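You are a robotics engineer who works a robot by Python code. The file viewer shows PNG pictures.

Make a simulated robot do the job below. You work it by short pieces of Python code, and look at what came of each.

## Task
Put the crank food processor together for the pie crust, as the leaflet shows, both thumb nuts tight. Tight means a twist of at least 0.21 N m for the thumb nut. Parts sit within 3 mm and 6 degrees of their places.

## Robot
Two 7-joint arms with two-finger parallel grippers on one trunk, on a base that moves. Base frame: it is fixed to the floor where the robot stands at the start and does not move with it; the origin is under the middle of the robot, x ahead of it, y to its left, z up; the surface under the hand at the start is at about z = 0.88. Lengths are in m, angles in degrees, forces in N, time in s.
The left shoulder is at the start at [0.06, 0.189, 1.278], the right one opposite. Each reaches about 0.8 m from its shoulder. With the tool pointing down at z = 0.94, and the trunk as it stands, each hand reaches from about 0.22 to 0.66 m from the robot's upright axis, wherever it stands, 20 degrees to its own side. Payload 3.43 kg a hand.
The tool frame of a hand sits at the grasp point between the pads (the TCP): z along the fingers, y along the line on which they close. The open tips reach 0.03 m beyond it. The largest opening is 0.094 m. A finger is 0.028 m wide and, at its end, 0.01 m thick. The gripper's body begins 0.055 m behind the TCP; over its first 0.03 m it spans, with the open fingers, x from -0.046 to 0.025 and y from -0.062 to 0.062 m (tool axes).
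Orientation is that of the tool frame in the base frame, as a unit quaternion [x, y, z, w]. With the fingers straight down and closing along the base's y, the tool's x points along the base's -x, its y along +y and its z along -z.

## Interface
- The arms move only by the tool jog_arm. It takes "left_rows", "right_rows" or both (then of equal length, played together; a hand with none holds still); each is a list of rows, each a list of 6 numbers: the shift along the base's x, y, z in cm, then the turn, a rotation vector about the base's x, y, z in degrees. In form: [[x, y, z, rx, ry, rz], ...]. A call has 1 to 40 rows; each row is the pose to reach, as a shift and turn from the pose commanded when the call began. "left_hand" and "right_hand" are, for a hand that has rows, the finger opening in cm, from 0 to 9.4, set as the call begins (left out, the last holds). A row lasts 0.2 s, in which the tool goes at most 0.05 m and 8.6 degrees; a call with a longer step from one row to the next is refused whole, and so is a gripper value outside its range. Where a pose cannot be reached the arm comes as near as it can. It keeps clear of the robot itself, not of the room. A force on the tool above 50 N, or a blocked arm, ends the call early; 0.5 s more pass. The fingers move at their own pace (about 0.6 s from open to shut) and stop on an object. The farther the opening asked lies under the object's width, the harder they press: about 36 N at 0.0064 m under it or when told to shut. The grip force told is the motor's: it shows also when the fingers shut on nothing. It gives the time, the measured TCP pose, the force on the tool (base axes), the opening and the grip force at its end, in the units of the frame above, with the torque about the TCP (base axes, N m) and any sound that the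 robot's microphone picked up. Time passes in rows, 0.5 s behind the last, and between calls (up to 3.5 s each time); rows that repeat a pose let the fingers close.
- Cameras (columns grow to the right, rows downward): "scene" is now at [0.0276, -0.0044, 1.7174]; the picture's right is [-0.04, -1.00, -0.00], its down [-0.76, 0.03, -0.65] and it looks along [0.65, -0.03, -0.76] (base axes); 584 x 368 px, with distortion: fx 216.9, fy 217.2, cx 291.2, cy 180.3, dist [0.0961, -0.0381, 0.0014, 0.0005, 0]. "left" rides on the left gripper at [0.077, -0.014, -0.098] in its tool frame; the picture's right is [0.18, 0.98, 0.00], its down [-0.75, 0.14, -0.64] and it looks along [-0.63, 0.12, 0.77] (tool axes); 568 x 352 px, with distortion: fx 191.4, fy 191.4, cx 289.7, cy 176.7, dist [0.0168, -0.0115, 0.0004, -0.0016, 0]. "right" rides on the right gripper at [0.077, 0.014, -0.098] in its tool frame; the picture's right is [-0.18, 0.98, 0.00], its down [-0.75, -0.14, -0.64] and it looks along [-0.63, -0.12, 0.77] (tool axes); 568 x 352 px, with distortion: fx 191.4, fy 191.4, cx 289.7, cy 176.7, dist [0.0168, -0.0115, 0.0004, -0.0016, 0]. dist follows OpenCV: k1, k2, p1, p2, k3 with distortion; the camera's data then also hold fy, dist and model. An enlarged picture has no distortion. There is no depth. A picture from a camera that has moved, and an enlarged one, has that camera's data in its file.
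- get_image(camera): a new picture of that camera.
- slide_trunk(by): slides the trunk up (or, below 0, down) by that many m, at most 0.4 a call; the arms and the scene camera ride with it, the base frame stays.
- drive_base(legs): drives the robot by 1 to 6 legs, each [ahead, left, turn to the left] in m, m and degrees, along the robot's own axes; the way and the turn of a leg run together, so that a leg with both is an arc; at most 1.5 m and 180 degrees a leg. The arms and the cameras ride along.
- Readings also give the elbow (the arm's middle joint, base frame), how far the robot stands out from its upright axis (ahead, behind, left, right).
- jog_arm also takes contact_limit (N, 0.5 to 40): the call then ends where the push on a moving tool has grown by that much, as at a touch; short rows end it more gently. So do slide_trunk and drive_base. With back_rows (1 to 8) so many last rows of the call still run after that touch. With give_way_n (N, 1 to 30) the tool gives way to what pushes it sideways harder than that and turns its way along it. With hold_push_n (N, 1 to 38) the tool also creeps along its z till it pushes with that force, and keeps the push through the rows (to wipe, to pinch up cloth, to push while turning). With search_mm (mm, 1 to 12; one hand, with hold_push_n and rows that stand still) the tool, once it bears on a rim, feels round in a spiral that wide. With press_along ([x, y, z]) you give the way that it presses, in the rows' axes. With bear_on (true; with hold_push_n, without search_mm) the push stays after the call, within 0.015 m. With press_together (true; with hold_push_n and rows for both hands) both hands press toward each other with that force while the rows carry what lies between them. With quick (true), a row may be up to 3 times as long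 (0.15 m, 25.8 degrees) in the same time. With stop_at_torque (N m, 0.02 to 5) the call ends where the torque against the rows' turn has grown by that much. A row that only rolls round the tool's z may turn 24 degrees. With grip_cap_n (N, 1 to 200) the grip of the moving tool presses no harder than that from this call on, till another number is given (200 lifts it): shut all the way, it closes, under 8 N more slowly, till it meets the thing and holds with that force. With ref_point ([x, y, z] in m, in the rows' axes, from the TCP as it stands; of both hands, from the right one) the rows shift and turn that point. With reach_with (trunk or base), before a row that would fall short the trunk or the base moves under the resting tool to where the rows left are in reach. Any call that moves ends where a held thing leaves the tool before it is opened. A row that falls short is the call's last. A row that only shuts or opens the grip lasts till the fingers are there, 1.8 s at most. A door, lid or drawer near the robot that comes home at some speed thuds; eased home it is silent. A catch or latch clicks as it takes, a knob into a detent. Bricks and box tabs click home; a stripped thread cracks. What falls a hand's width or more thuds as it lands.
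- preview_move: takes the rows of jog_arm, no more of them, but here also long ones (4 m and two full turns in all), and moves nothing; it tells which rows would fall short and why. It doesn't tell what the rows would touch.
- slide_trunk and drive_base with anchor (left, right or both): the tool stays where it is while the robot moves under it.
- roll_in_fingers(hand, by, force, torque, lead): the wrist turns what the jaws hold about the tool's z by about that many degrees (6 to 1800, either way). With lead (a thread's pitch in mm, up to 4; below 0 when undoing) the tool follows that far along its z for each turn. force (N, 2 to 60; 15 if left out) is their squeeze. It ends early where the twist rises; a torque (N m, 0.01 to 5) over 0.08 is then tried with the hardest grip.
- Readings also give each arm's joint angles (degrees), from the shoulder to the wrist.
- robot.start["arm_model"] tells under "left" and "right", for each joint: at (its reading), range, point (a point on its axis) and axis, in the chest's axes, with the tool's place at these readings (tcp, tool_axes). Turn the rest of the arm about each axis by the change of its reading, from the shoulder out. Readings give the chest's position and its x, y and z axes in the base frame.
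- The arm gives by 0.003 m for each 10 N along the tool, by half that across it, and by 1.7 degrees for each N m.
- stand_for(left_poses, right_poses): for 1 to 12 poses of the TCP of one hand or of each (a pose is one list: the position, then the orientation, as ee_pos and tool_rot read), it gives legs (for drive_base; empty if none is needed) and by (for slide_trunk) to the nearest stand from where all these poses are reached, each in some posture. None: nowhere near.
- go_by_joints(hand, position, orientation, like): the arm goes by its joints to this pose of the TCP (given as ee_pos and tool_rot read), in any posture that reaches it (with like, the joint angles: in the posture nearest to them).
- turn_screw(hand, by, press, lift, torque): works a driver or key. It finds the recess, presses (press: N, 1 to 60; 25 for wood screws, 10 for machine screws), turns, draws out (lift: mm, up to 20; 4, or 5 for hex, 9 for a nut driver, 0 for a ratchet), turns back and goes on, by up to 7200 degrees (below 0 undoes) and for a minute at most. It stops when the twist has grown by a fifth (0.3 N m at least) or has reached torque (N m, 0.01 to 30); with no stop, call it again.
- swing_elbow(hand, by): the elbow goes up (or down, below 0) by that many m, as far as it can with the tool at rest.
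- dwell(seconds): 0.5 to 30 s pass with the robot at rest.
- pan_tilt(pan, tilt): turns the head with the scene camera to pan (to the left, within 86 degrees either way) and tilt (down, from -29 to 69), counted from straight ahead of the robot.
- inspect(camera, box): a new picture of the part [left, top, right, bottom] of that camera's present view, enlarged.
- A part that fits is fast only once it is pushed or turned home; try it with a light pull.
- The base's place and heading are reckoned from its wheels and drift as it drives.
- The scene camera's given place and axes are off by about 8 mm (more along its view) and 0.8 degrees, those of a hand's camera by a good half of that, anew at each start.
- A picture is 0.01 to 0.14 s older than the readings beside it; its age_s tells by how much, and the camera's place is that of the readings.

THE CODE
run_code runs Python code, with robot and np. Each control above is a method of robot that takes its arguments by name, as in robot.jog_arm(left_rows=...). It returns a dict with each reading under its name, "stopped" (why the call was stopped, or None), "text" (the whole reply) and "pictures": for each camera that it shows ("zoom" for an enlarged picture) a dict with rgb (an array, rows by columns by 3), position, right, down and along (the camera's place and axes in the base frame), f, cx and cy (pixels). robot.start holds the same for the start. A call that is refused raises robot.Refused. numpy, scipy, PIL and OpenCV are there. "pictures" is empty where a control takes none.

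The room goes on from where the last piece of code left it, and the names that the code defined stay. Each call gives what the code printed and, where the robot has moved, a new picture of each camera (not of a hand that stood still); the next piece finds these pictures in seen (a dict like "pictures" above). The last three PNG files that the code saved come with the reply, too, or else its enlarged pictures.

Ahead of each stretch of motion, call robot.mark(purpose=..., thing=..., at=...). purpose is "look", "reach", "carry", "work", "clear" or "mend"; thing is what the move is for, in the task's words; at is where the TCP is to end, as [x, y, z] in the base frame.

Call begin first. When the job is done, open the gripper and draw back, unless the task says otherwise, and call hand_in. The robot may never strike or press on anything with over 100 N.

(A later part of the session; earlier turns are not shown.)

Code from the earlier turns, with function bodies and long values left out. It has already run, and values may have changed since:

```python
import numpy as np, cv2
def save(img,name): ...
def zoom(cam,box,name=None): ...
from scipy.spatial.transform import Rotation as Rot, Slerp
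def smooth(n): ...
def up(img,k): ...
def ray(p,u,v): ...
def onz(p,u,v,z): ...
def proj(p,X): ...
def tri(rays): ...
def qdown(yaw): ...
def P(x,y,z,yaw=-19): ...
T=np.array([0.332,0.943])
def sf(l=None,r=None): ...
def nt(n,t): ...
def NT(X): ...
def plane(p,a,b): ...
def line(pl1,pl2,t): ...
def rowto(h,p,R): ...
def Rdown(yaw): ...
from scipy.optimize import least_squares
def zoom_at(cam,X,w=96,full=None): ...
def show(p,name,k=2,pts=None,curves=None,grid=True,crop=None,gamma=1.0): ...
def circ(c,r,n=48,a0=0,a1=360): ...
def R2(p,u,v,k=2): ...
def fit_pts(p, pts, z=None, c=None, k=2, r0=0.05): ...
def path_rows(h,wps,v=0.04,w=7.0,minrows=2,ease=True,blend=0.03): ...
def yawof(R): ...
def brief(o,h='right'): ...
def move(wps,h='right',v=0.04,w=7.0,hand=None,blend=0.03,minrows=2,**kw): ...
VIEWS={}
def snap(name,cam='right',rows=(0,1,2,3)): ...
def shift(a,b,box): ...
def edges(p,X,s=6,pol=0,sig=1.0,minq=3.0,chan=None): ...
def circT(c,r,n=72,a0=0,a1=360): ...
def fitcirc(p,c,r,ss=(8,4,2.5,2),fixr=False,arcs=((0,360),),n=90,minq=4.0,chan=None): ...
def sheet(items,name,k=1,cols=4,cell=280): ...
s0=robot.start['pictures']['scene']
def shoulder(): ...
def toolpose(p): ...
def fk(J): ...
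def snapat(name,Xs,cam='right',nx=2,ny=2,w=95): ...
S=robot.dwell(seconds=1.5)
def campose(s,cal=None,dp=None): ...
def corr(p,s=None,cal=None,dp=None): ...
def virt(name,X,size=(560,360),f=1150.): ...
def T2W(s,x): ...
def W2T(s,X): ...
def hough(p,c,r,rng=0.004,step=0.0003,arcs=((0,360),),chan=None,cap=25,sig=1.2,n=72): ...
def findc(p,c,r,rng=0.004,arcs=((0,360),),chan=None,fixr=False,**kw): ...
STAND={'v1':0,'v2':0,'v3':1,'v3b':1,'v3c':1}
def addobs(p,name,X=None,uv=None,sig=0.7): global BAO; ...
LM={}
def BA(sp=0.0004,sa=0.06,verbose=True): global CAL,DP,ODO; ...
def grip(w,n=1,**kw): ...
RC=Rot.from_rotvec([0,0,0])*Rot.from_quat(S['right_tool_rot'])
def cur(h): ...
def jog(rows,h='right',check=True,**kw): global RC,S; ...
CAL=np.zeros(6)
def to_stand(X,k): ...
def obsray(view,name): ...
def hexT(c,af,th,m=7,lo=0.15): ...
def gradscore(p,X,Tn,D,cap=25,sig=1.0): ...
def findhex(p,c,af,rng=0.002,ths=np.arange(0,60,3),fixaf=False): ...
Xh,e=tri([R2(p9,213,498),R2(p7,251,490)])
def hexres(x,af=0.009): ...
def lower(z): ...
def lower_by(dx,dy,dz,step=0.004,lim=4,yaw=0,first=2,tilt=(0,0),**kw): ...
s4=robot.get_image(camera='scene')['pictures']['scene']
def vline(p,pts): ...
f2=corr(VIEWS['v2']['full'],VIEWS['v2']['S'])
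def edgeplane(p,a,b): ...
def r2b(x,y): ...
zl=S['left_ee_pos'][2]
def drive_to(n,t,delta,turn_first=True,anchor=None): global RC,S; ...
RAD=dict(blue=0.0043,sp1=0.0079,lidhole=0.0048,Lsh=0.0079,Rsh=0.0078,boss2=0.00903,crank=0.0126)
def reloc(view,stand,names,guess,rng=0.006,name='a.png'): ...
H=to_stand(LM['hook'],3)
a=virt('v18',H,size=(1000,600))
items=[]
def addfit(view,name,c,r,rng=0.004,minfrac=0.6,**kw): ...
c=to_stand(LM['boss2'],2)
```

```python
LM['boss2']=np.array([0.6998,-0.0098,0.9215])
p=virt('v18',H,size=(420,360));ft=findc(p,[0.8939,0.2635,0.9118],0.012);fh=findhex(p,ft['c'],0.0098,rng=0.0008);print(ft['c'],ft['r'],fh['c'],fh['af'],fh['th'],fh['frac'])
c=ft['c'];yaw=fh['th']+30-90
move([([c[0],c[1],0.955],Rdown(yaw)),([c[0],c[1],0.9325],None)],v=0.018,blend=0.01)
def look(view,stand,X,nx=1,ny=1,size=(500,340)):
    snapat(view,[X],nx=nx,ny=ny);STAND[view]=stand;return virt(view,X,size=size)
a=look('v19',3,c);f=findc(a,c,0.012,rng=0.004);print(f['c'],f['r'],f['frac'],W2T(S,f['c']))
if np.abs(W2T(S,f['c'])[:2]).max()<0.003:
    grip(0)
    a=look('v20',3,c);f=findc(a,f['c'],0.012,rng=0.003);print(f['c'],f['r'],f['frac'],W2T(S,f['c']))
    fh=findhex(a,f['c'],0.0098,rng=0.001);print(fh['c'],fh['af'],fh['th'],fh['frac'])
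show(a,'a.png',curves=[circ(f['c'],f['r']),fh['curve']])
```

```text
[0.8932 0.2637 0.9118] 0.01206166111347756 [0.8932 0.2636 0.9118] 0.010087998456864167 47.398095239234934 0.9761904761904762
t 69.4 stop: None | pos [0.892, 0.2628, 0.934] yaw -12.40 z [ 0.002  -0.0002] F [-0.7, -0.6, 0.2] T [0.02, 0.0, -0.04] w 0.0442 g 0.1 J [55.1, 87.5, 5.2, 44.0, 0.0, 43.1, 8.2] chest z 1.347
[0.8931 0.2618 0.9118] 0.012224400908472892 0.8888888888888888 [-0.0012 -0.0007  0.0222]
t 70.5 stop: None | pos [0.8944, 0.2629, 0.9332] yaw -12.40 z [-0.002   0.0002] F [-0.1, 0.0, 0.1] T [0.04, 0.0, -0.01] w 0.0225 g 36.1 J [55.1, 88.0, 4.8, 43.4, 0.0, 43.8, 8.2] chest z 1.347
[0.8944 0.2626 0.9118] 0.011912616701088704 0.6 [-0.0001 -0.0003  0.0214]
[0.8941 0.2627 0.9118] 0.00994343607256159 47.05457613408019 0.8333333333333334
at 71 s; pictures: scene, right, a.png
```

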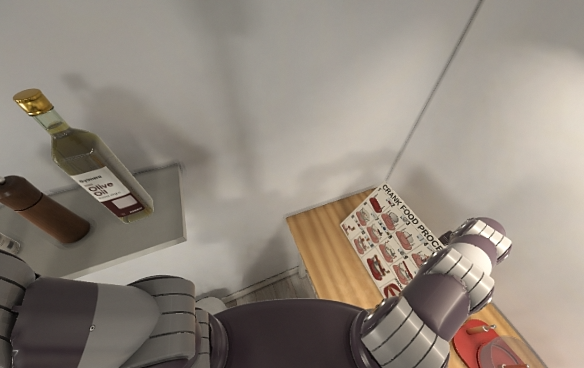

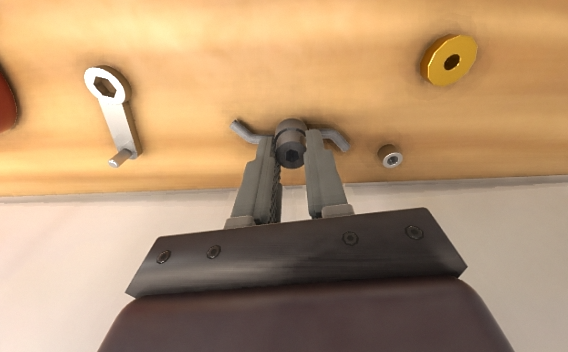

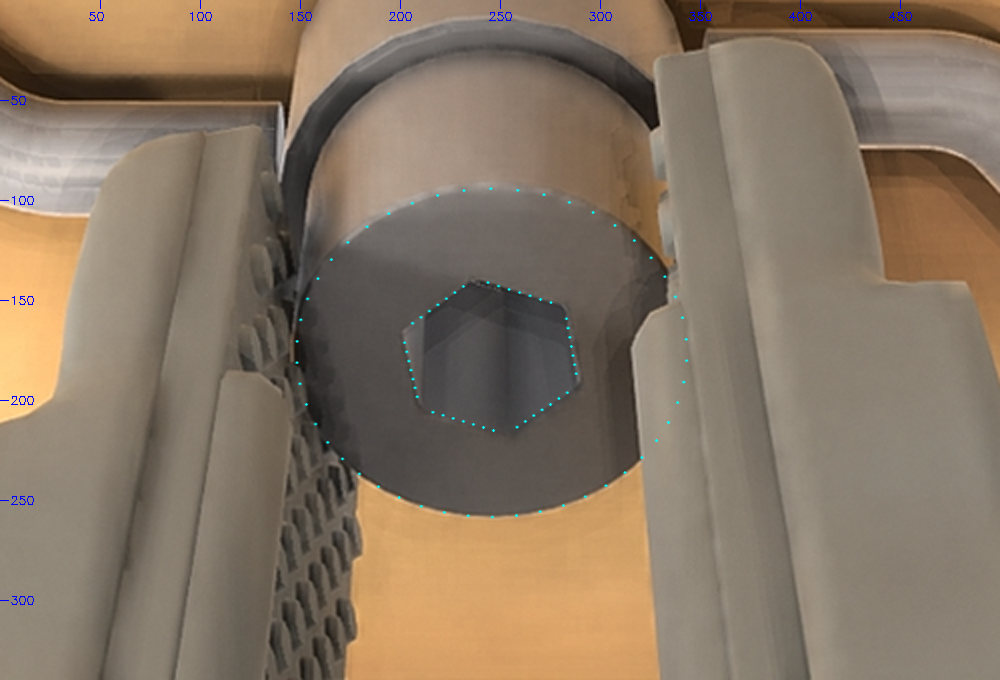

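```python
HH=W2T(S,fh['c']);HTH=fh['th']-yawof(Rot.from_quat(S['right_tool_rot']))
C3=to_stand(LM['boss2'],3);print(C3)
robot.mark(purpose='carry',thing='dough hook',at=[C3[0],C3[1],0.96])
p0=np.array(S['right_ee_pos'])
move([(p0+[0,0,0.05],None),([*nt(0.74,0.42),1.10],None),([C3[0]+0.001,C3[1],1.107],None)],blend=0.04)
a=look('v21',3,[C3[0],C3[1],1.0],ny=3,size=(400,560));show(a,'a.png')
```

```text
[ 0.6974 -0.0172  0.9215]
t 74.3 stop: None | pos [0.6984, -0.0148, 1.1064] yaw -12.29 z [0.0002 0.002 ] F [1.1, -1.0, -0.2] T [-0.03, -0.02, 0.0] w 0.0225 g 35.5 J [94.6, 44.3, 16.9, 81.5, -0.1, 37.3, -31.3] chest z 1.3469
at 74 s; pictures: scene, right, a.png
```

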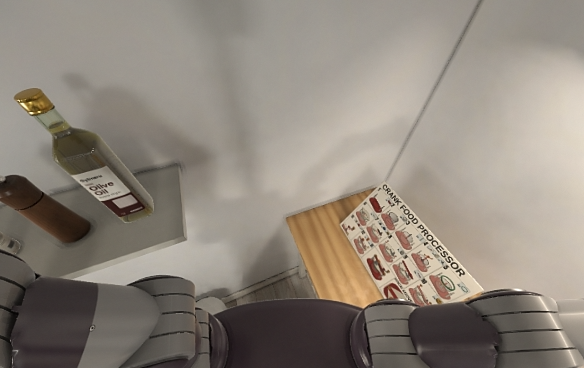

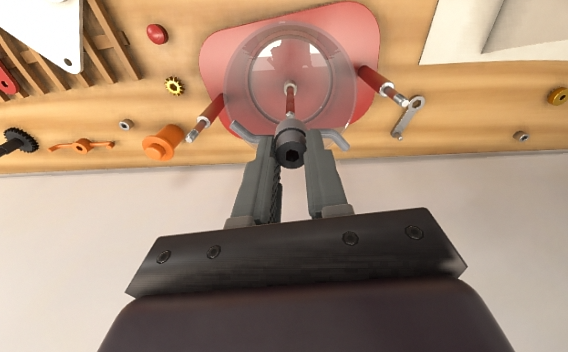

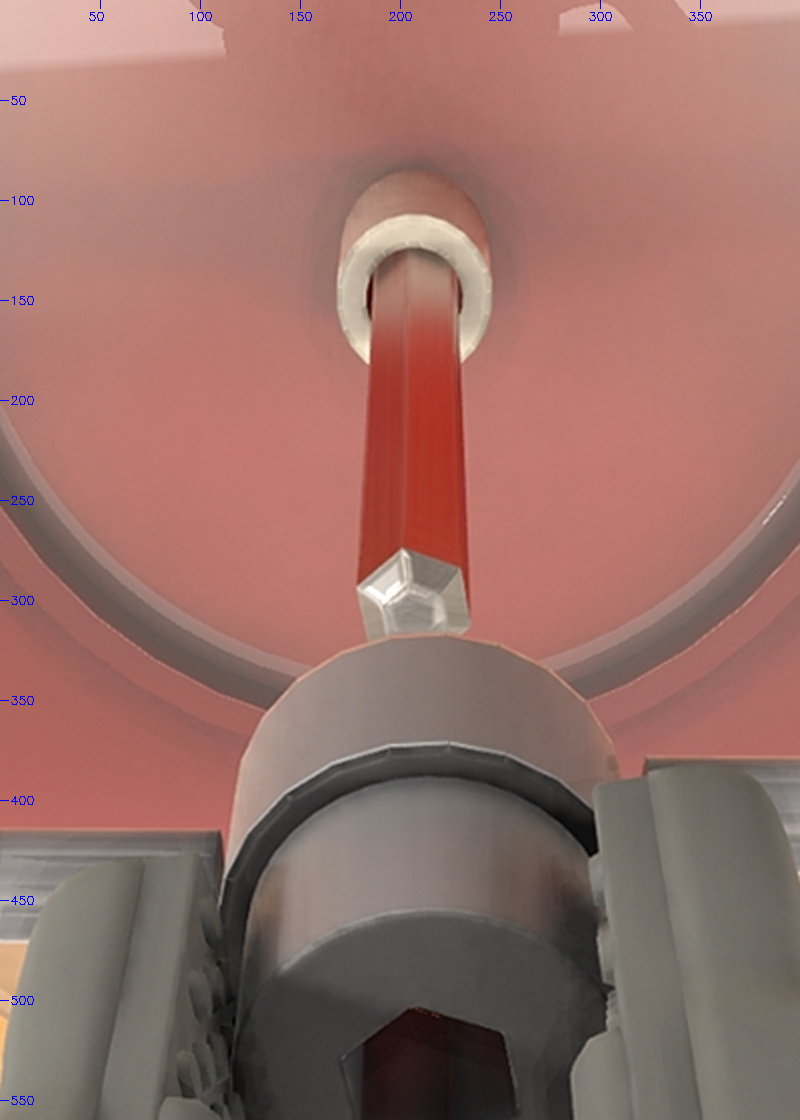

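```python
def hexpts(p,V,z,af,th0,k=2,idx=None):
    V=(np.array(V,float)+0.5)/k-0.5;idx=np.arange(len(V)) if idx is None else np.array(idx)
    def res(x):
        an=np.radians(x[2]-60*idx);Xs=np.r_[x[:2],z]+af/np.sqrt(3)*np.stack([np.cos(an),np.sin(an),0*an],1)
        return (proj(p,Xs)-V).ravel()
    c=onz(p,*V.mean(0),z)
    s=min([least_squares(res,[c[0],c[1],th],x_scale=[1e-3,1e-3,1]) for th in range(0,360,60)],key=lambda s:s.cost)
    return np.r_[s.x[:2],z],s.x[2]%60,s.fun.round(1)
X,th,r=hexpts(a,[(358,585),(405,548),(460,569),(470,623)],1.009,0.009,47);print(X,th,r)
fb=findc(a,C3,0.009,rng=0.004,arcs=((40,290),));print('boss',fb['c'],fb['r'])
print('hook axis',T2W(S,HH),'hex',HTH+yawof(Rot.from_quat(S['right_tool_rot'])),'offset',X-T2W(S,HH+[0,0,0.016]))
```

```text
[ 0.6984 -0.0162  1.009 ] 47.09787754515622 [-0.1  0.2 -0.6 -0.5  0.4 -0.7  0.2  1.1]
boss [ 0.6971 -0.016   0.9215] 0.008959350063048469
hook axis [ 0.6982 -0.015   1.085 ] hex 47.16855110730667 offset [ 0.0002 -0.0013 -0.06  ]
at 74 s; pictures: none, as the robot has not moved
```

```python
move([(np.array(S['right_ee_pos'])+[-0.0003,-0.0012,-0.035],None)],v=0.02)
lower_by(0,0,0.118,step=0.005,lim=5)
a=look('v22',3,[C3[0],C3[1],0.94],ny=3,nx=2,size=(700,560));show(a,'a.png',k=1.6)
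```

```text
t 75.4 stop: None | pos [0.698, -0.0172, 1.0724] yaw -12.40 z [0.0002 0.002 ] F [-0.4, -0.4, -1.0] T [-0.01, 0.01, 0.02] w 0.0225 g 36.0 J [94.7, 48.9, 18.0, 79.0, -0.1, 34.2, -31.4] chest z 1.3469
t 80.8 stop: stopped in row 24 (right hand): the force on the tool changed by as much as was asked; the commanded pose now lies on the row's line, as far along as the tool got | pos [0.6986, -0.0175, 0.9589] yaw -12.40 z [ 0.002  -0.0002] F [-0.1, -0.3, 0.8] T [-0.02, 0.03, 0.01] w 0.0225 g 36.4 J [94.8, 65.4, 19.8, 68.1, 0.0, 26.5, -31.6] chest z 1.3468
   >> stopped in row 24 (right hand): the force on the tool changed by as much as was asked; the commanded pose now lies on the row's line, as far along as the tool got
sank 0.1135
at 81 s; pictures: scene, right, a.png
```

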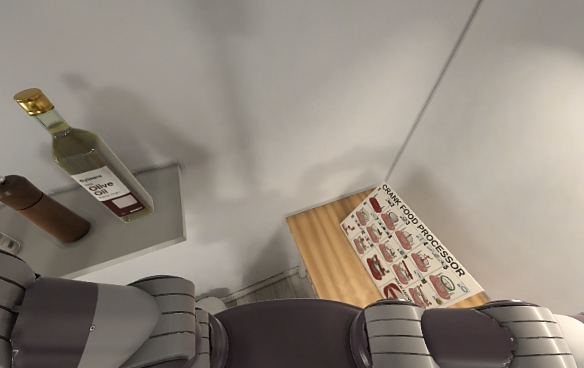

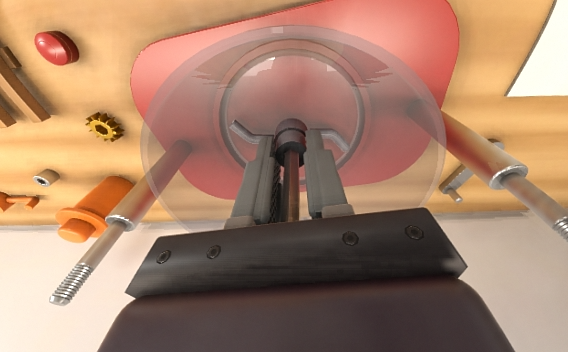

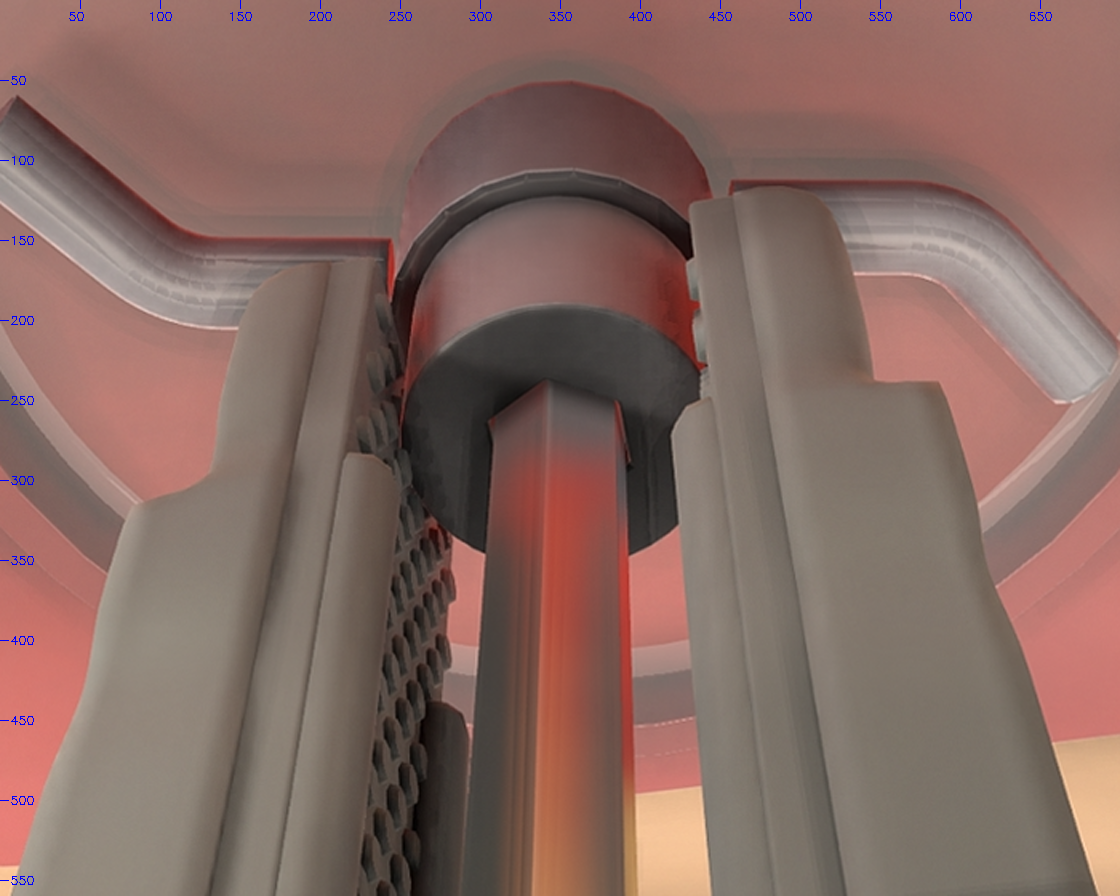

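```python
robot.mark(purpose='clear',thing='dough hook',at=[0.695,-0.017,1.09])
p0=np.array(S['right_ee_pos'])
rows=path_rows('right',[(p0+[0,0,0.09],None),(p0+[-0.01,0,0.13],None)],v=0.035,blend=0.01)
jog([[0]*6]+rows,right_hand=4.0)
items=[]
for v,c in (('v10',[0.287,-0.197,0.896]),('v11',[0.287,-0.197,0.896])): f=addfit(v,'cream',c,0.01,rng=0.008)
f=addfit('v11','nut1',onz(corr(VIEWS['v11']['full'],VIEWS['v11']['S']),530,68,0.89),0.004,rng=0.004);print(NT(f['c']))
sheet(items,'a.png',cols=3,cell=240)
Xc,e=tri([obsray('v10','cream'),obsray('v11','cream')]);print(Xc,e,NT(Xc))
robot.mark(purpose='reach',thing='cream spacer',at=[Xc[0],Xc[1],0.92])
drive_to(0.052,-0.005,70.2)
```

```text
t 82.9 stop: None | pos [0.6867, -0.0185, 1.0905] yaw -12.40 z [ 0.002  -0.0002] F [0.1, 0.0, 0.5] T [-0.02, 0.01, 0.0] w 0.0408 g 0.0 J [95.8, 44.5, 19.4, 81.7, 0.1, 34.3, -32.7] chest z 1.3469
cream v10 [ 0.2839 -0.2017  0.896 ] 0.01 1.0
cream v11 [ 0.2846 -0.2044  0.896 ] 0.0099 0.99
nut1 v11 [ 0.2331 -0.1757  0.89  ] 0.0044 0.83
[ 0.2782 -0.0883  0.89  ]
[ 0.2862 -0.1986  0.8904] [np.float64(0.58), np.float64(0.58)] [ 0.3358 -0.0923  0.8904]
[[-0.40117088062731426, -0.1450784586136244, 0]]
t 86.0 stop: None | pos [0.558, -0.4035, 1.0903] yaw -12.17 z [0.0022 0.0018] F [-0.9, 0.3, -0.4] T [0.03, -0.01, -0.01] w 0.0408 g 0.0 J [95.9, 44.5, 19.3, 81.6, 0.1, 34.4, -32.7] chest z 1.3469
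[0.0512, -0.0103, 51.0] [ 0.0517  0.0073 51.    ] [0.264, 0.259, 0.429, 0.688] shoulder [ 0.251  -0.0025  1.3467]
at 86 s; pictures: scene, right, left, a.png
```

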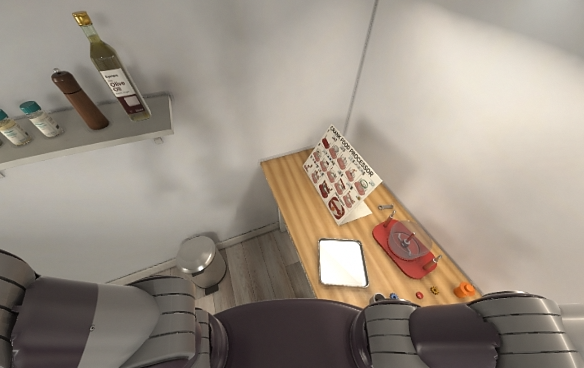

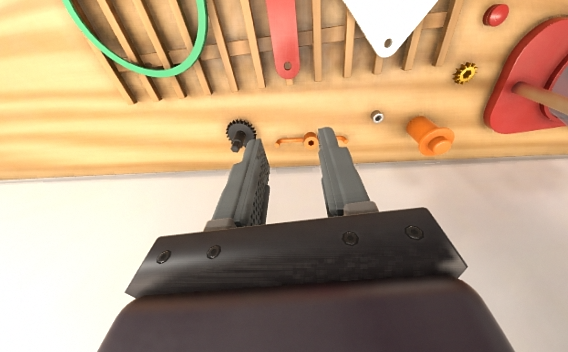

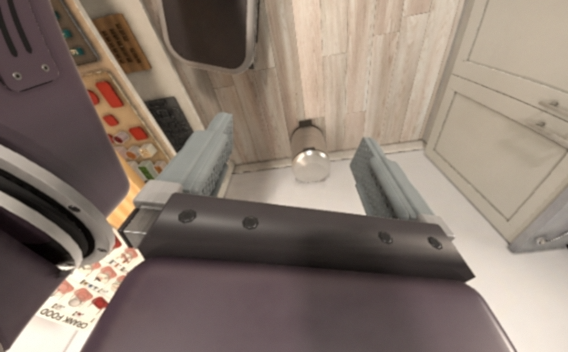

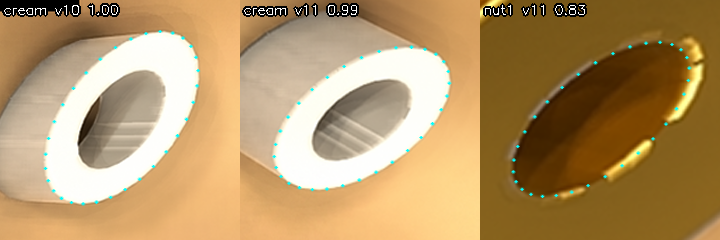

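```python
reloc('v23',4,['sp1','lidhole'],np.array([0.0,0.0,0]),rng=0.012)
snapat('v23',[[0.587,-0.505,0.9],[0.647,-0.41,0.89],[0.634,-0.176,0.89],[0.40,-0.5,0.905],[0.47,-0.53,0.905],[0.52,-0.39,0.9]],nx=1,ny=2)
LM['cream']=np.array([0.2843,-0.202,0.896])
c=to_stand(LM['cream'],4);print(c,NT(c)-NT(shoulder()))
for yaw in (-12,):
    rows=path_rows('right',[([0.36,-0.29,1.02],None),([c[0],c[1],0.975],Rdown(yaw)),([c[0],c[1],0.914],None)])
    print(len(rows),robot.preview_move(right_rows=rows)['text'])
```

```text
sp1 [0.0049 0.0049 0.    ] 0.0077 0.91
lidhole [0.0049 0.0042 0.    ] 0.0049 1.0
odo [0.0031 0.0051 0.0062] [ 0.0001 -0.     -0.0001  0.      0.0001]
[ 0.2887 -0.1994  0.896 ] [ 0.0875 -0.0898 -0.4507]
13 every row is in reach
at 86 s; pictures: scene, a.png
```

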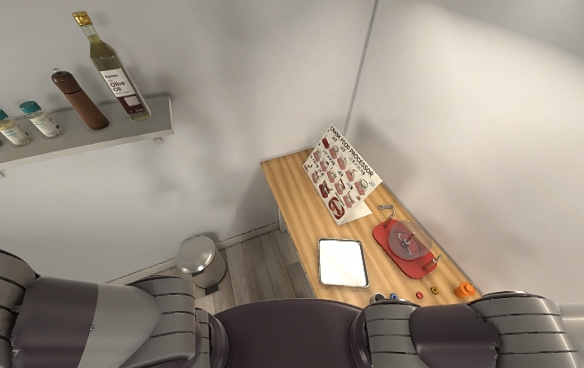

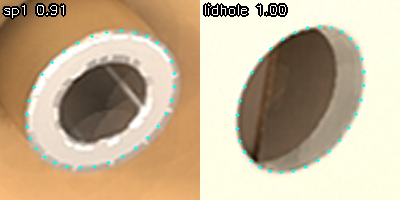

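```python
def sizefit(p,c,r,rng=0.004,arcs=((0,360),),**kw):
    """circle of known radius: returns centre with the height from its size too"""
    f=findc(p,c,r,rng=rng,arcs=arcs,**kw);o=p['position'];f['cs']=o+(f['c']-o)*r/f['r'];return f
robot.mark(purpose='reach',thing='cream spacer',at=[c[0],c[1],0.916])
move([([0.36,-0.29,1.02],None),([c[0],c[1],0.965],Rdown(-12))],hand=3.8)
a=look('v24',4,c);f=sizefit(a,c,0.010,rng=0.008);print(f['c'],f['r'],f['frac'],f['cs'],W2T(S,f['c']));addobs(a,'cream',f['c'])
fi=findc(a,f['c'],0.0057,rng=0.001);print(fi['r'],fi['frac'])
snapat('v24',[[0.237,-0.173,0.89]],nx=1,ny=2)
show(a,'a.png',curves=[circ(f['c'],f['r']),circ(fi['c'],fi['r'])])
```

```text
t 89.5 stop: None | pos [0.2888, -0.1971, 0.9653] yaw -12.17 z [0.0022 0.0018] F [-0.1, 1.2, 0.1] T [0.03, 0.0, -0.01] w 0.0383 g 0.1 J [116.7, 40.3, 58.5, 116.7, -0.2, -35.5, -53.4] chest z 1.349
[ 0.2879 -0.197   0.896 ] 0.009800922080829388 0.9888888888888889 [ 0.2894 -0.1976  0.8926] [ 0.001  -0.0003  0.0693]
0.0056131140286374255 1.0
at 90 s; pictures: scene, right, a.png
```

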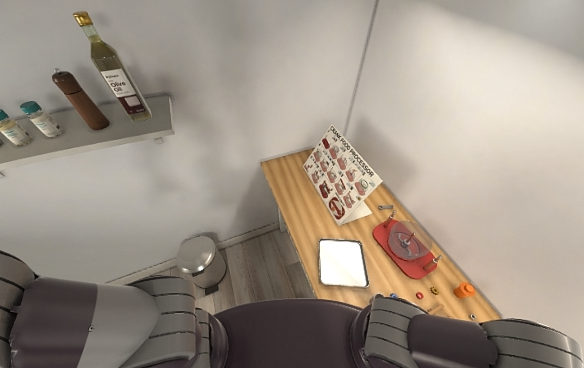

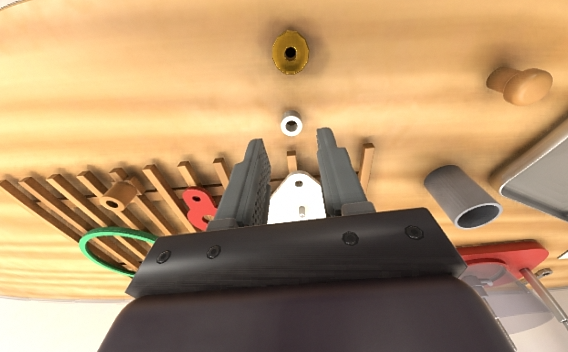

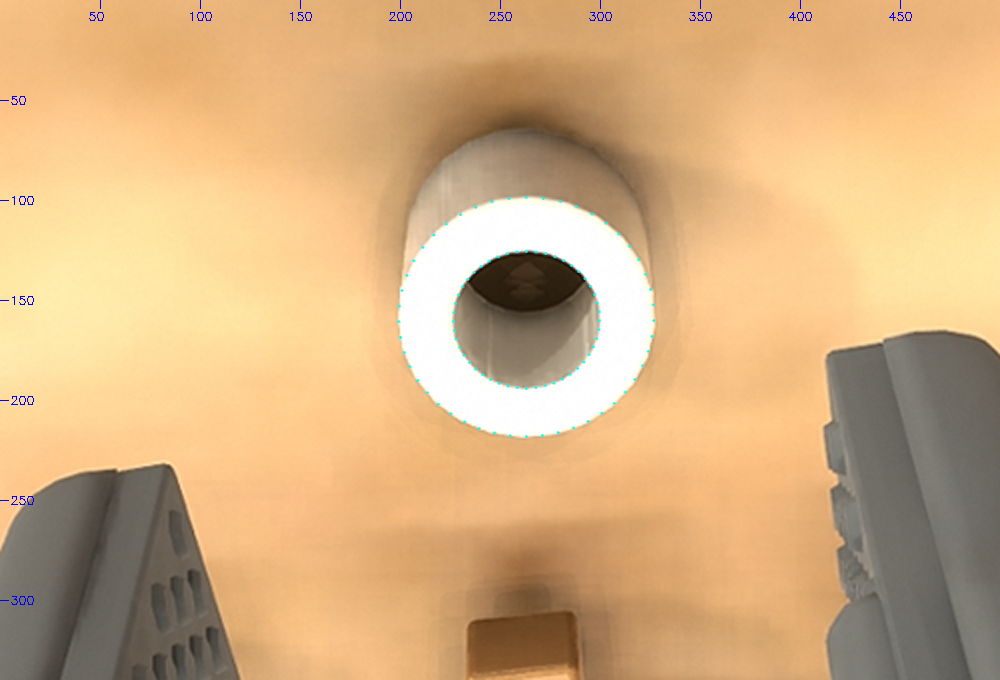

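```python
def near_arc(p,c,half=55):
    d=p['position'][:2]-np.array(c)[:2];a0=np.degrees(np.arctan2(d[1],d[0]));return ((a0-half,a0+half),)
def height_from_foot(p,ftop,r,zt=0.880,rng=0.002):
    o=p['position'];best=None
    # slide the top centre along its ray; foot circle must match edges
    zs=np.arange(ftop['c'][2]-0.006,ftop['c'][2]+0.006,0.0002);sc_=[]
    for z in zs:
        X=o+(ftop['c']-o)*(z-o[2])/(ftop['c'][2]-o[2]);cf=np.r_[X[:2],zt];(a0,a1),=near_arc(p,cf)
        sc_.append(gradscore(p,*circT(cf,r,30,a0,a1),np.zeros((1,3)))[0])
    z=zs[int(np.argmax(sc_))];return o+(ftop['c']-o)*(z-o[2])/(ftop['c'][2]-o[2]),max(sc_)
X,s_=height_from_foot(a,f,0.010);print(X,s_)
c=X
move([([c[0],c[1],0.935],None),([c[0],c[1],c[2]+0.020],None)],v=0.018,blend=0.008)
a=look('v25',4,c);f=sizefit(a,c,0.010,rng=0.004);print(f['c'],f['r'],f['frac'],f['cs'],W2T(S,f['c']))
if np.abs(W2T(S,f['c'])[:2]).max()<0.003:
    grip(0)
    a=look('v26',4,c);f=sizefit(a,f['c'],0.0099,rng=0.003);print(f['c'],f['r'],f['frac'],W2T(S,f['c']))
    fi=findc(a,f['c'],0.0057,rng=0.001);print(fi['c'],fi['r'],fi['frac'])
show(a,'a.png',curves=[circ(f['c'],f['r']),circ(fi['c'],fi['r'])])
```

```text
[ 0.289  -0.1974  0.8936] 3.1285639784950305
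t 90.8 stop: None | pos [0.2889, -0.2004, 0.9142] yaw -12.17 z [0.0022 0.0018] F [0.4, -0.9, 0.7] T [-0.01, 0.01, -0.01] w 0.0383 g 0.0 J [117.3, 51.2, 60.0, 105.0, -0.2, -36.1, -53.9] chest z 1.349
[ 0.2888 -0.1983  0.8936] 0.009950929750384769 0.8333333333333334 [ 0.2892 -0.1984  0.893 ] [0.0006 0.002  0.0206]
t 91.4 stop: None | pos [0.288, -0.1996, 0.9132] yaw -12.17 z [-0.0044 -0.0036] F [0.7, -0.4, -0.5] T [0.01, 0.0, -0.03] w 0.0189 g 36.0 J [116.6, 51.3, 60.2, 104.9, 0.5, -36.5, -53.7] chest z 1.349
[ 0.2879 -0.1996  0.8936] 0.00985789514083416 0.6333333333333333 [0.     0.0001 0.0196]
[ 0.2879 -0.1996  0.8936] 0.00571338864445441 0.7333333333333333
at 91 s; pictures: scene, right, a.png
```

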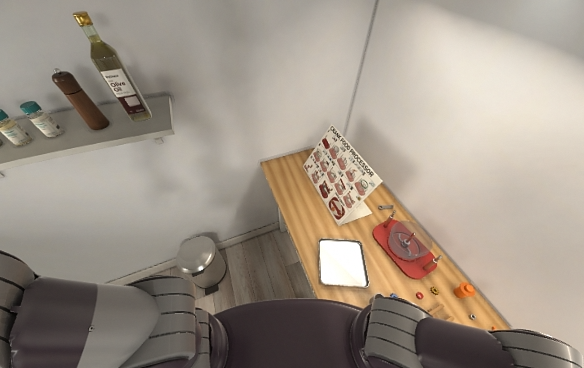

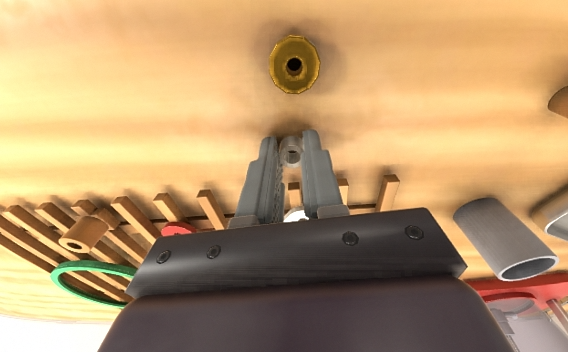

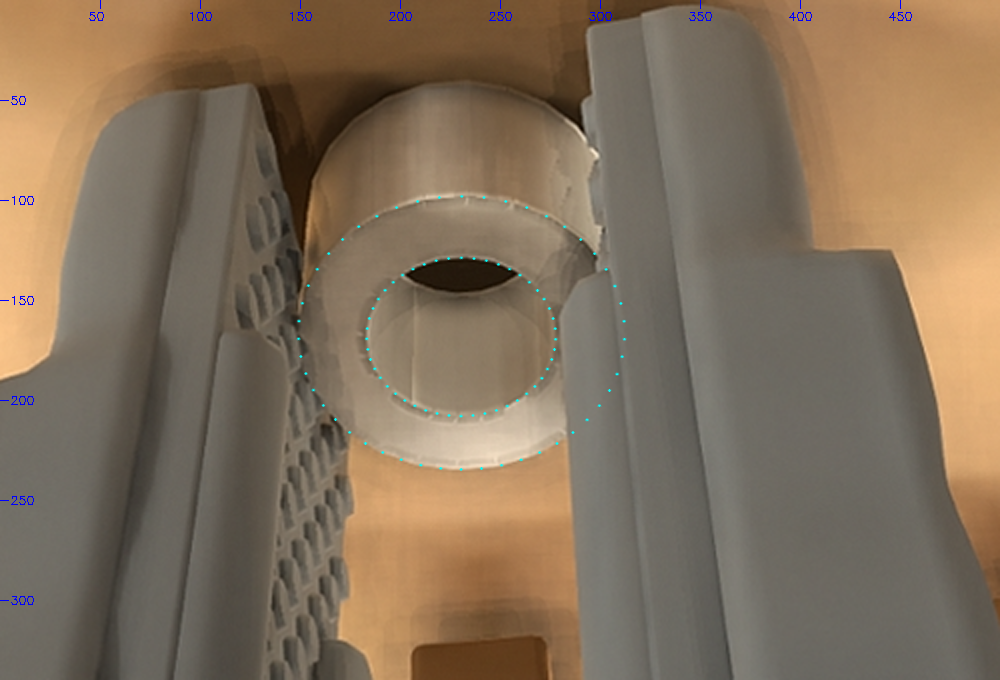

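```python
HP=W2T(S,fi['c']);HPH=0.014
snapat('v26',[[0.237,-0.173,0.89]],nx=1,ny=2)
C4=to_stand(LM['boss2'],4);print(C4)
robot.mark(purpose='carry',thing='cream spacer',at=[C4[0],C4[1],0.971])
p0=np.array(S['right_ee_pos'])
move([(p0+[0.005,0,0.05],None),([0.42,-0.19,1.03],None),([0.60,-0.03,1.08],None),([C4[0],C4[1],1.075],None)],blend=0.04)
def shaft_look(view,stand,C,ztop=1.009):
    a=look(view,stand,[C[0],C[1],0.995],ny=3,size=(400,560))
    f=findhex(a,[C[0],C[1],ztop],0.009,rng=0.005,fixaf=True,ths=np.arange(38,58,3));print('tip',f['c'],f['th'],f['frac'])
    return a,f
a,f=shaft_look('v27',4,C4)
show(a,'a.png',curves=[f['curve']]);print('offset',f['c']-T2W(S,HP+[0,0,HPH]))
```

```text
[ 0.703  -0.0047  0.9215]
t 96.1 stop: None | pos [0.7034, -0.0043, 1.0749] yaw -12.29 z [0.0002 0.002 ] F [-0.3, 0.4, 0.5] T [-0.02, -0.02, 0.0] w 0.0189 g 35.9 J [41.6, 61.8, -3.0, 87.5, 0.1, 33.8, 21.6] chest z 1.3572
tip [ 0.7025 -0.0033  1.009 ] 47.36666659425104 0.5
offset [-0.0009  0.0009 -0.0323]
at 96 s; pictures: scene, right, a.png
```

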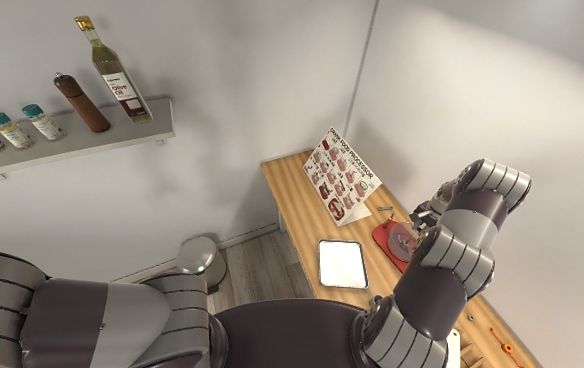

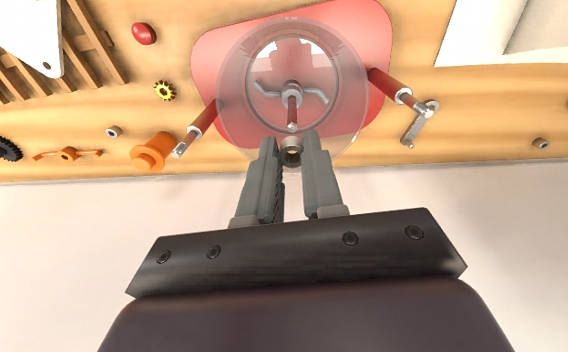

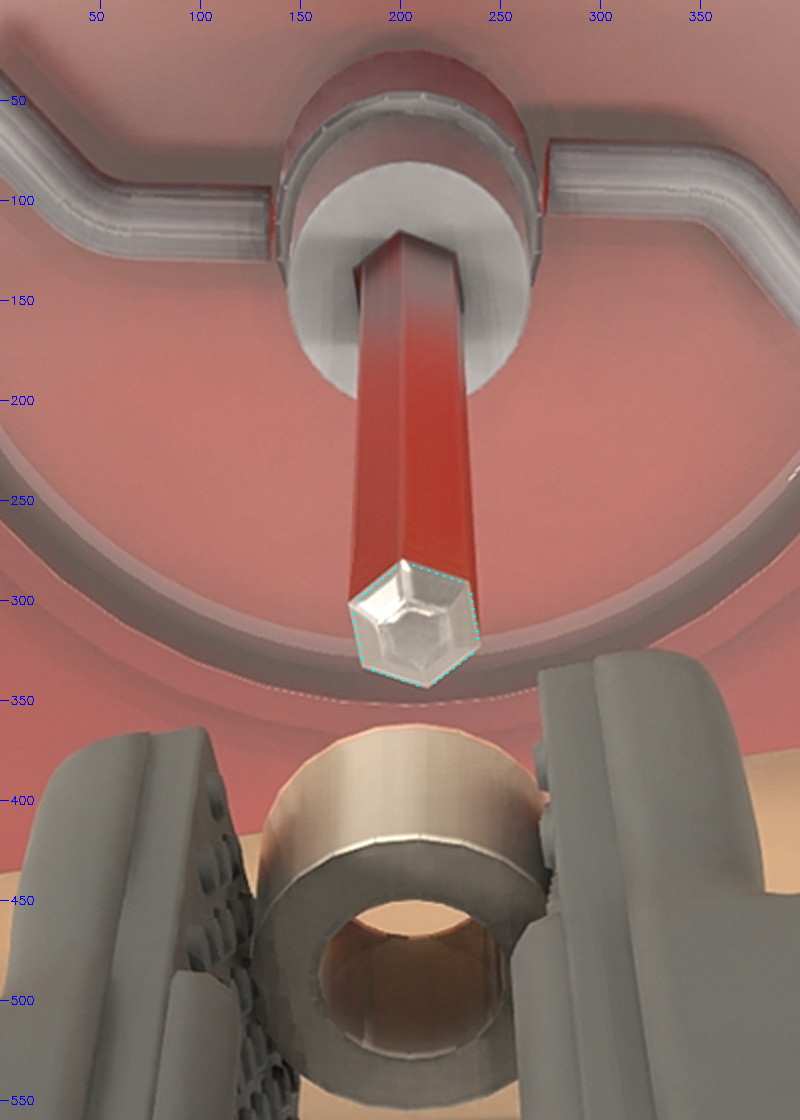

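```python
lower_by(-0.0009,0.0009,0.109,step=0.005,lim=5)
a=look('v28',4,[C4[0],C4[1],0.945],ny=2,size=(500,460));show(a,'a.png',k=1.6)
```

```text
t 101.1 stop: stopped in row 22 (right hand): the force on the tool changed by as much as was asked; the commanded pose now lies on the row's line, as far along as the tool got | pos [0.703, -0.0036, 0.9728] yaw -12.29 z [-0.0018  0.0022] F [-0.1, 0.1, 1.4] T [-0.03, 0.04, -0.02] w 0.0189 g 36.3 J [41.4, 75.6, -0.1, 77.1, 0.1, 27.5, 21.8] chest z 1.3571
   >> stopped in row 22 (right hand): the force on the tool changed by as much as was asked; the commanded pose now lies on the row's line, as far along as the tool got
sank 0.1021
at 101 s; pictures: scene, right, a.png
```

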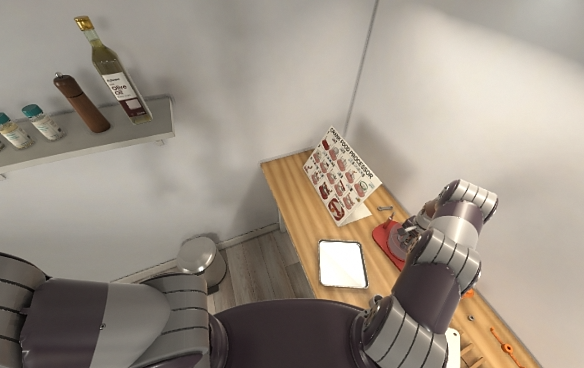

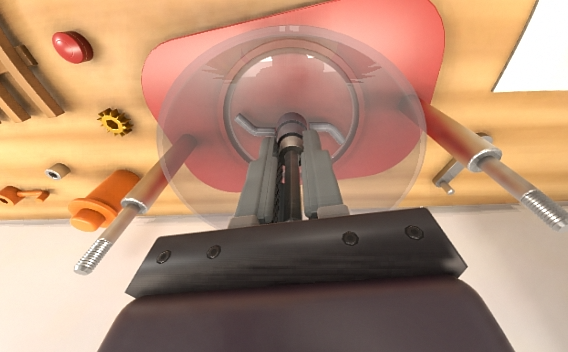

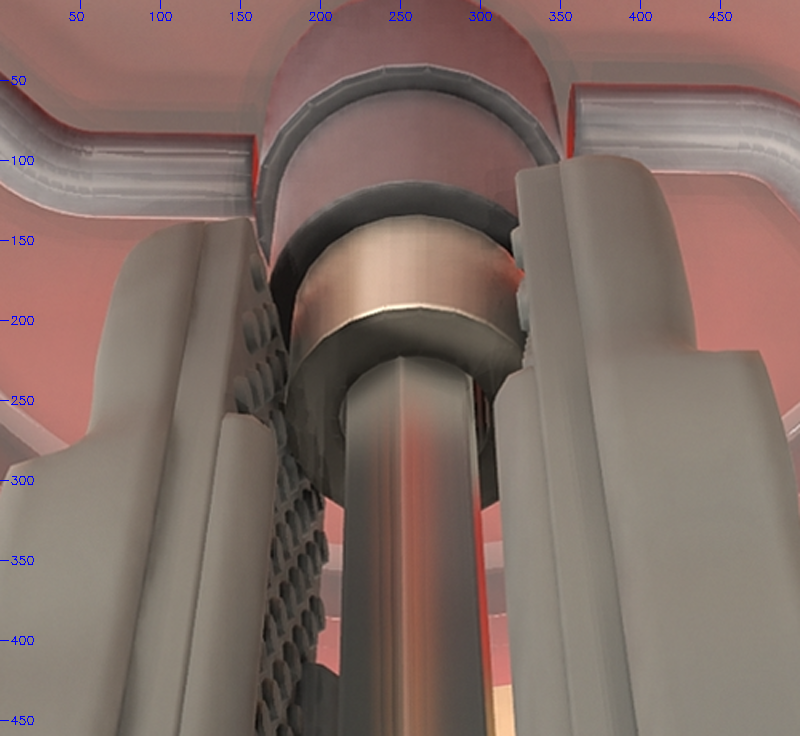

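```python
items=[]
LM['wiper']=np.array([0.6475,-0.4136,0.896])
for v in ('v1','v2','v9','v23'):
    c=LM['wiper'] if STAND[v]==0 else to_stand(LM['wiper'],STAND[v]);addfit(v,'wiper',c,0.012,rng=0.005,minfrac=0.55)
sheet(items,'b.png',cols=4,cell=200)
BA(sp=0.0009,sa=0.08,verbose=False);LM['boss2']=np.array([0.6998,-0.0098,0.9215]);print(LM['wiper'],CAL[:3]*1000,np.degrees(CAL[3:]),ODO)
c=to_stand(LM['wiper'],4);print(NT(c),np.linalg.norm((c-shoulder())[:2]))
p0=np.array(S['right_ee_pos'])
robot.mark(purpose='clear',thing='cream spacer',at=list(p0+[0,0,0.1]))
jog([[0]*6]+path_rows('right',[(p0+[0,0,0.10],None)],v=0.035),right_hand=4.2)
robot.mark(purpose='reach',thing='wiper',at=[c[0],c[1],0.915])
move([([0.64,-0.17,1.075],Rdown(-55)),([c[0]-0.01,c[1]+0.01,1.01],Rdown(-105)),([c[0],c[1],0.97],Rdown(-110.5))],w=8.0)
a=look('v29',4,c,ny=2,size=(500,500));f=sizefit(a,c,0.012,rng=0.006);print(f['c'],f['r'],f['frac'],f['cs'],W2T(S,f['c']))
fh=findhex(a,f['c'],0.010,rng=0.001);print(fh['c'],fh['af'],fh['th'],fh['frac']);print(height_from_foot(a,f,0.012))
show(a,'a.png',curves=[circ(f['c'],f['r']),fh['curve']])
```

```text
wiper v1 [ 0.6465 -0.412   0.896 ] 0.0119 0.98
wiper v2 [ 0.6466 -0.4129  0.896 ] 0.0119 1.0
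wiper v9 [ 0.6447 -0.4136  0.896 ] 0.012 0.96
wiper v23 [ 0.6525 -0.406   0.896 ] 0.0119 0.93
[ 0.6461 -0.4108  0.8972] [-0.2152 -0.5797  1.4941] [0.2396 0.261  0.0002] {2: array([-0.0001, -0.0012, -0.0003]), 3: array([-0.0023, -0.0076,  0.001 ]), 4: array([0.0022, 0.0054, 0.0093])}
[ 0.7497 -0.1663  0.8972] 0.5262923278785868
t 102.9 stop: None | pos [0.7017, -0.0049, 1.0744] yaw -12.29 z [0.0002 0.002 ] F [0.4, 0.3, 0.6] T [0.0, 0.03, -0.02] w 0.042 g 0.1 J [41.4, 60.5, -0.7, 86.8, 0.1, 33.5, 21.7] chest z 1.3572
t 106.9 stop: None | pos [0.6527, -0.4042, 0.9689] yaw -110.20 z [-0.0051  0.0038] F [0.0, -0.3, 0.3] T [0.0, 0.01, -0.01] w 0.042 g 0.0 J [88.7, 85.7, -3.0, 55.9, -0.1, 41.6, 72.6] chest z 1.3588
[ 0.6524 -0.4051  0.8972] 0.011813904881788564 0.8777777777777778 [ 0.6518 -0.4062  0.8945] [-0.0011  0.0005  0.0717]
[ 0.6525 -0.4052  0.8972] 0.00996816021729207 40.354282645765565 1.0
(array([ 0.6521, -0.4056,  0.896 ]), np.float64(2.7427009087569854))
at 107 s; pictures: scene, right, b.png, a.png
```

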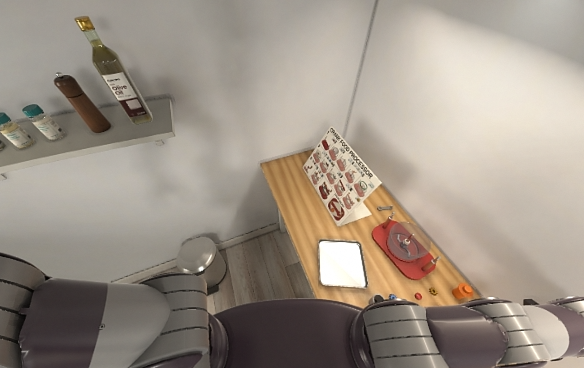

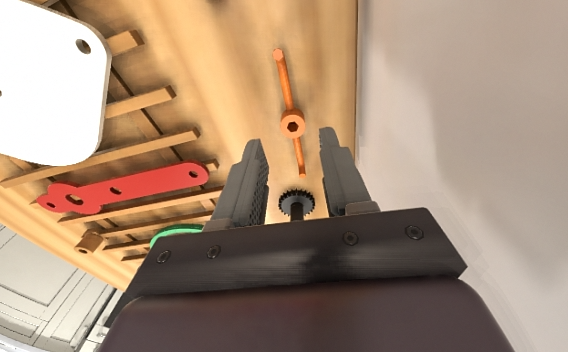

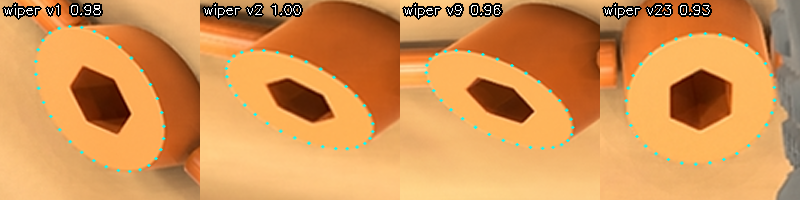

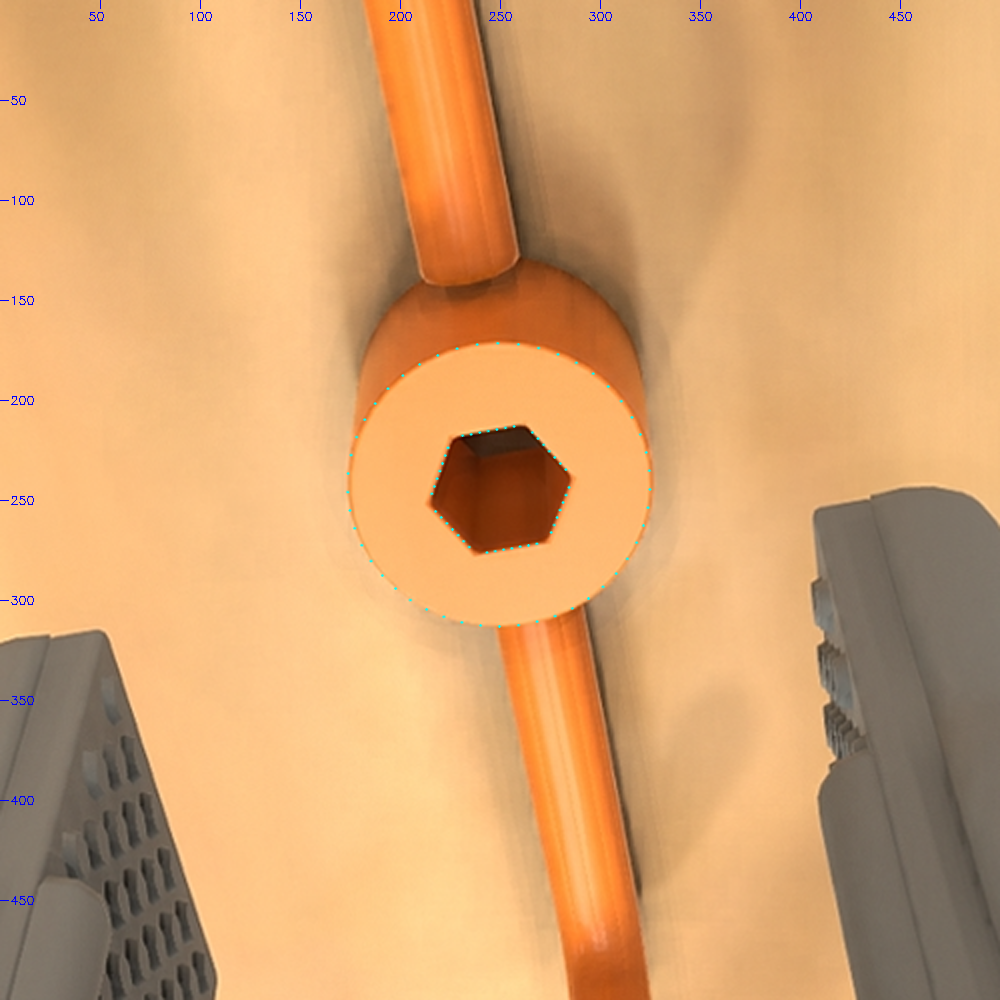

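```python
addobs(a,'wiper',f['c'])
snapat('v29',[[0.59,-0.5,0.9]],nx=1,ny=1)
def pick(vn,stand,c,r,depth,yaw=None,tol=0.003,close=0,arcs=((0,360),),off=(0,0)):
    c=np.array(c,float);g=c+[off[0],off[1],0]
    move([([g[0],g[1],c[2]+0.042],None if yaw is None else Rdown(yaw)),([g[0],g[1],c[2]+0.03-depth],None)],v=0.018,blend=0.008)
    a=look(vn+'a',stand,c);f=sizefit(a,c,r,rng=0.004,arcs=arcs);e=W2T(S,f['c']+[off[0],off[1],0]);print('before',f['c'],round(f['r'],5),round(f['frac'],2),e)
    if np.abs(e[:2]).max()<tol:
        grip(close)
        a=look(vn+'b',stand,c);f=sizefit(a,f['c'],r,rng=0.003,arcs=arcs);print('held',f['c'],round(f['r'],5),round(f['frac'],2),W2T(S,f['c']))
    else: print('NOT GRIPPED')
    return a,f
a,f=pick('v30',4,[0.6521,-0.4056,0.896],0.012,0.011,yaw=-109.7)
fh=findhex(a,f['c'],0.010,rng=0.001);print(fh['c'],fh['af'],fh['th'],fh['frac'])
show(a,'a.png',curves=[circ(f['c'],f['r']),fh['curve']])
```

```text
t 108.3 stop: None | pos [0.6512, -0.404, 0.9161] yaw -109.63 z [0. 0.] F [-0.2, 0.8, 0.2] T [-0.03, -0.02, -0.02] w 0.042 g 0.1 J [88.8, 96.5, -4.1, 45.4, -0.1, 42.1, 71.9] chest z 1.3588
before [ 0.6522 -0.4063  0.896 ] 0.01191 0.88 [-0.0018  0.0017  0.0201]
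t 108.9 stop: None | pos [0.6508, -0.4052, 0.916] yaw -109.63 z [0.0016 0.0012] F [0.0, -0.3, 0.1] T [0.02, -0.02, 0.02] w 0.0228 g 36.1 J [88.9, 96.6, -4.2, 45.2, 0.0, 42.2, 71.7] chest z 1.3588
held [ 0.65  -0.407  0.896] 0.01193 0.73 [-0.002  -0.0002  0.02  ]
[ 0.65  -0.407  0.896] 0.010183448962999898 40.4674827612379 0.9285714285714286
at 109 s; pictures: scene, right, a.png
```

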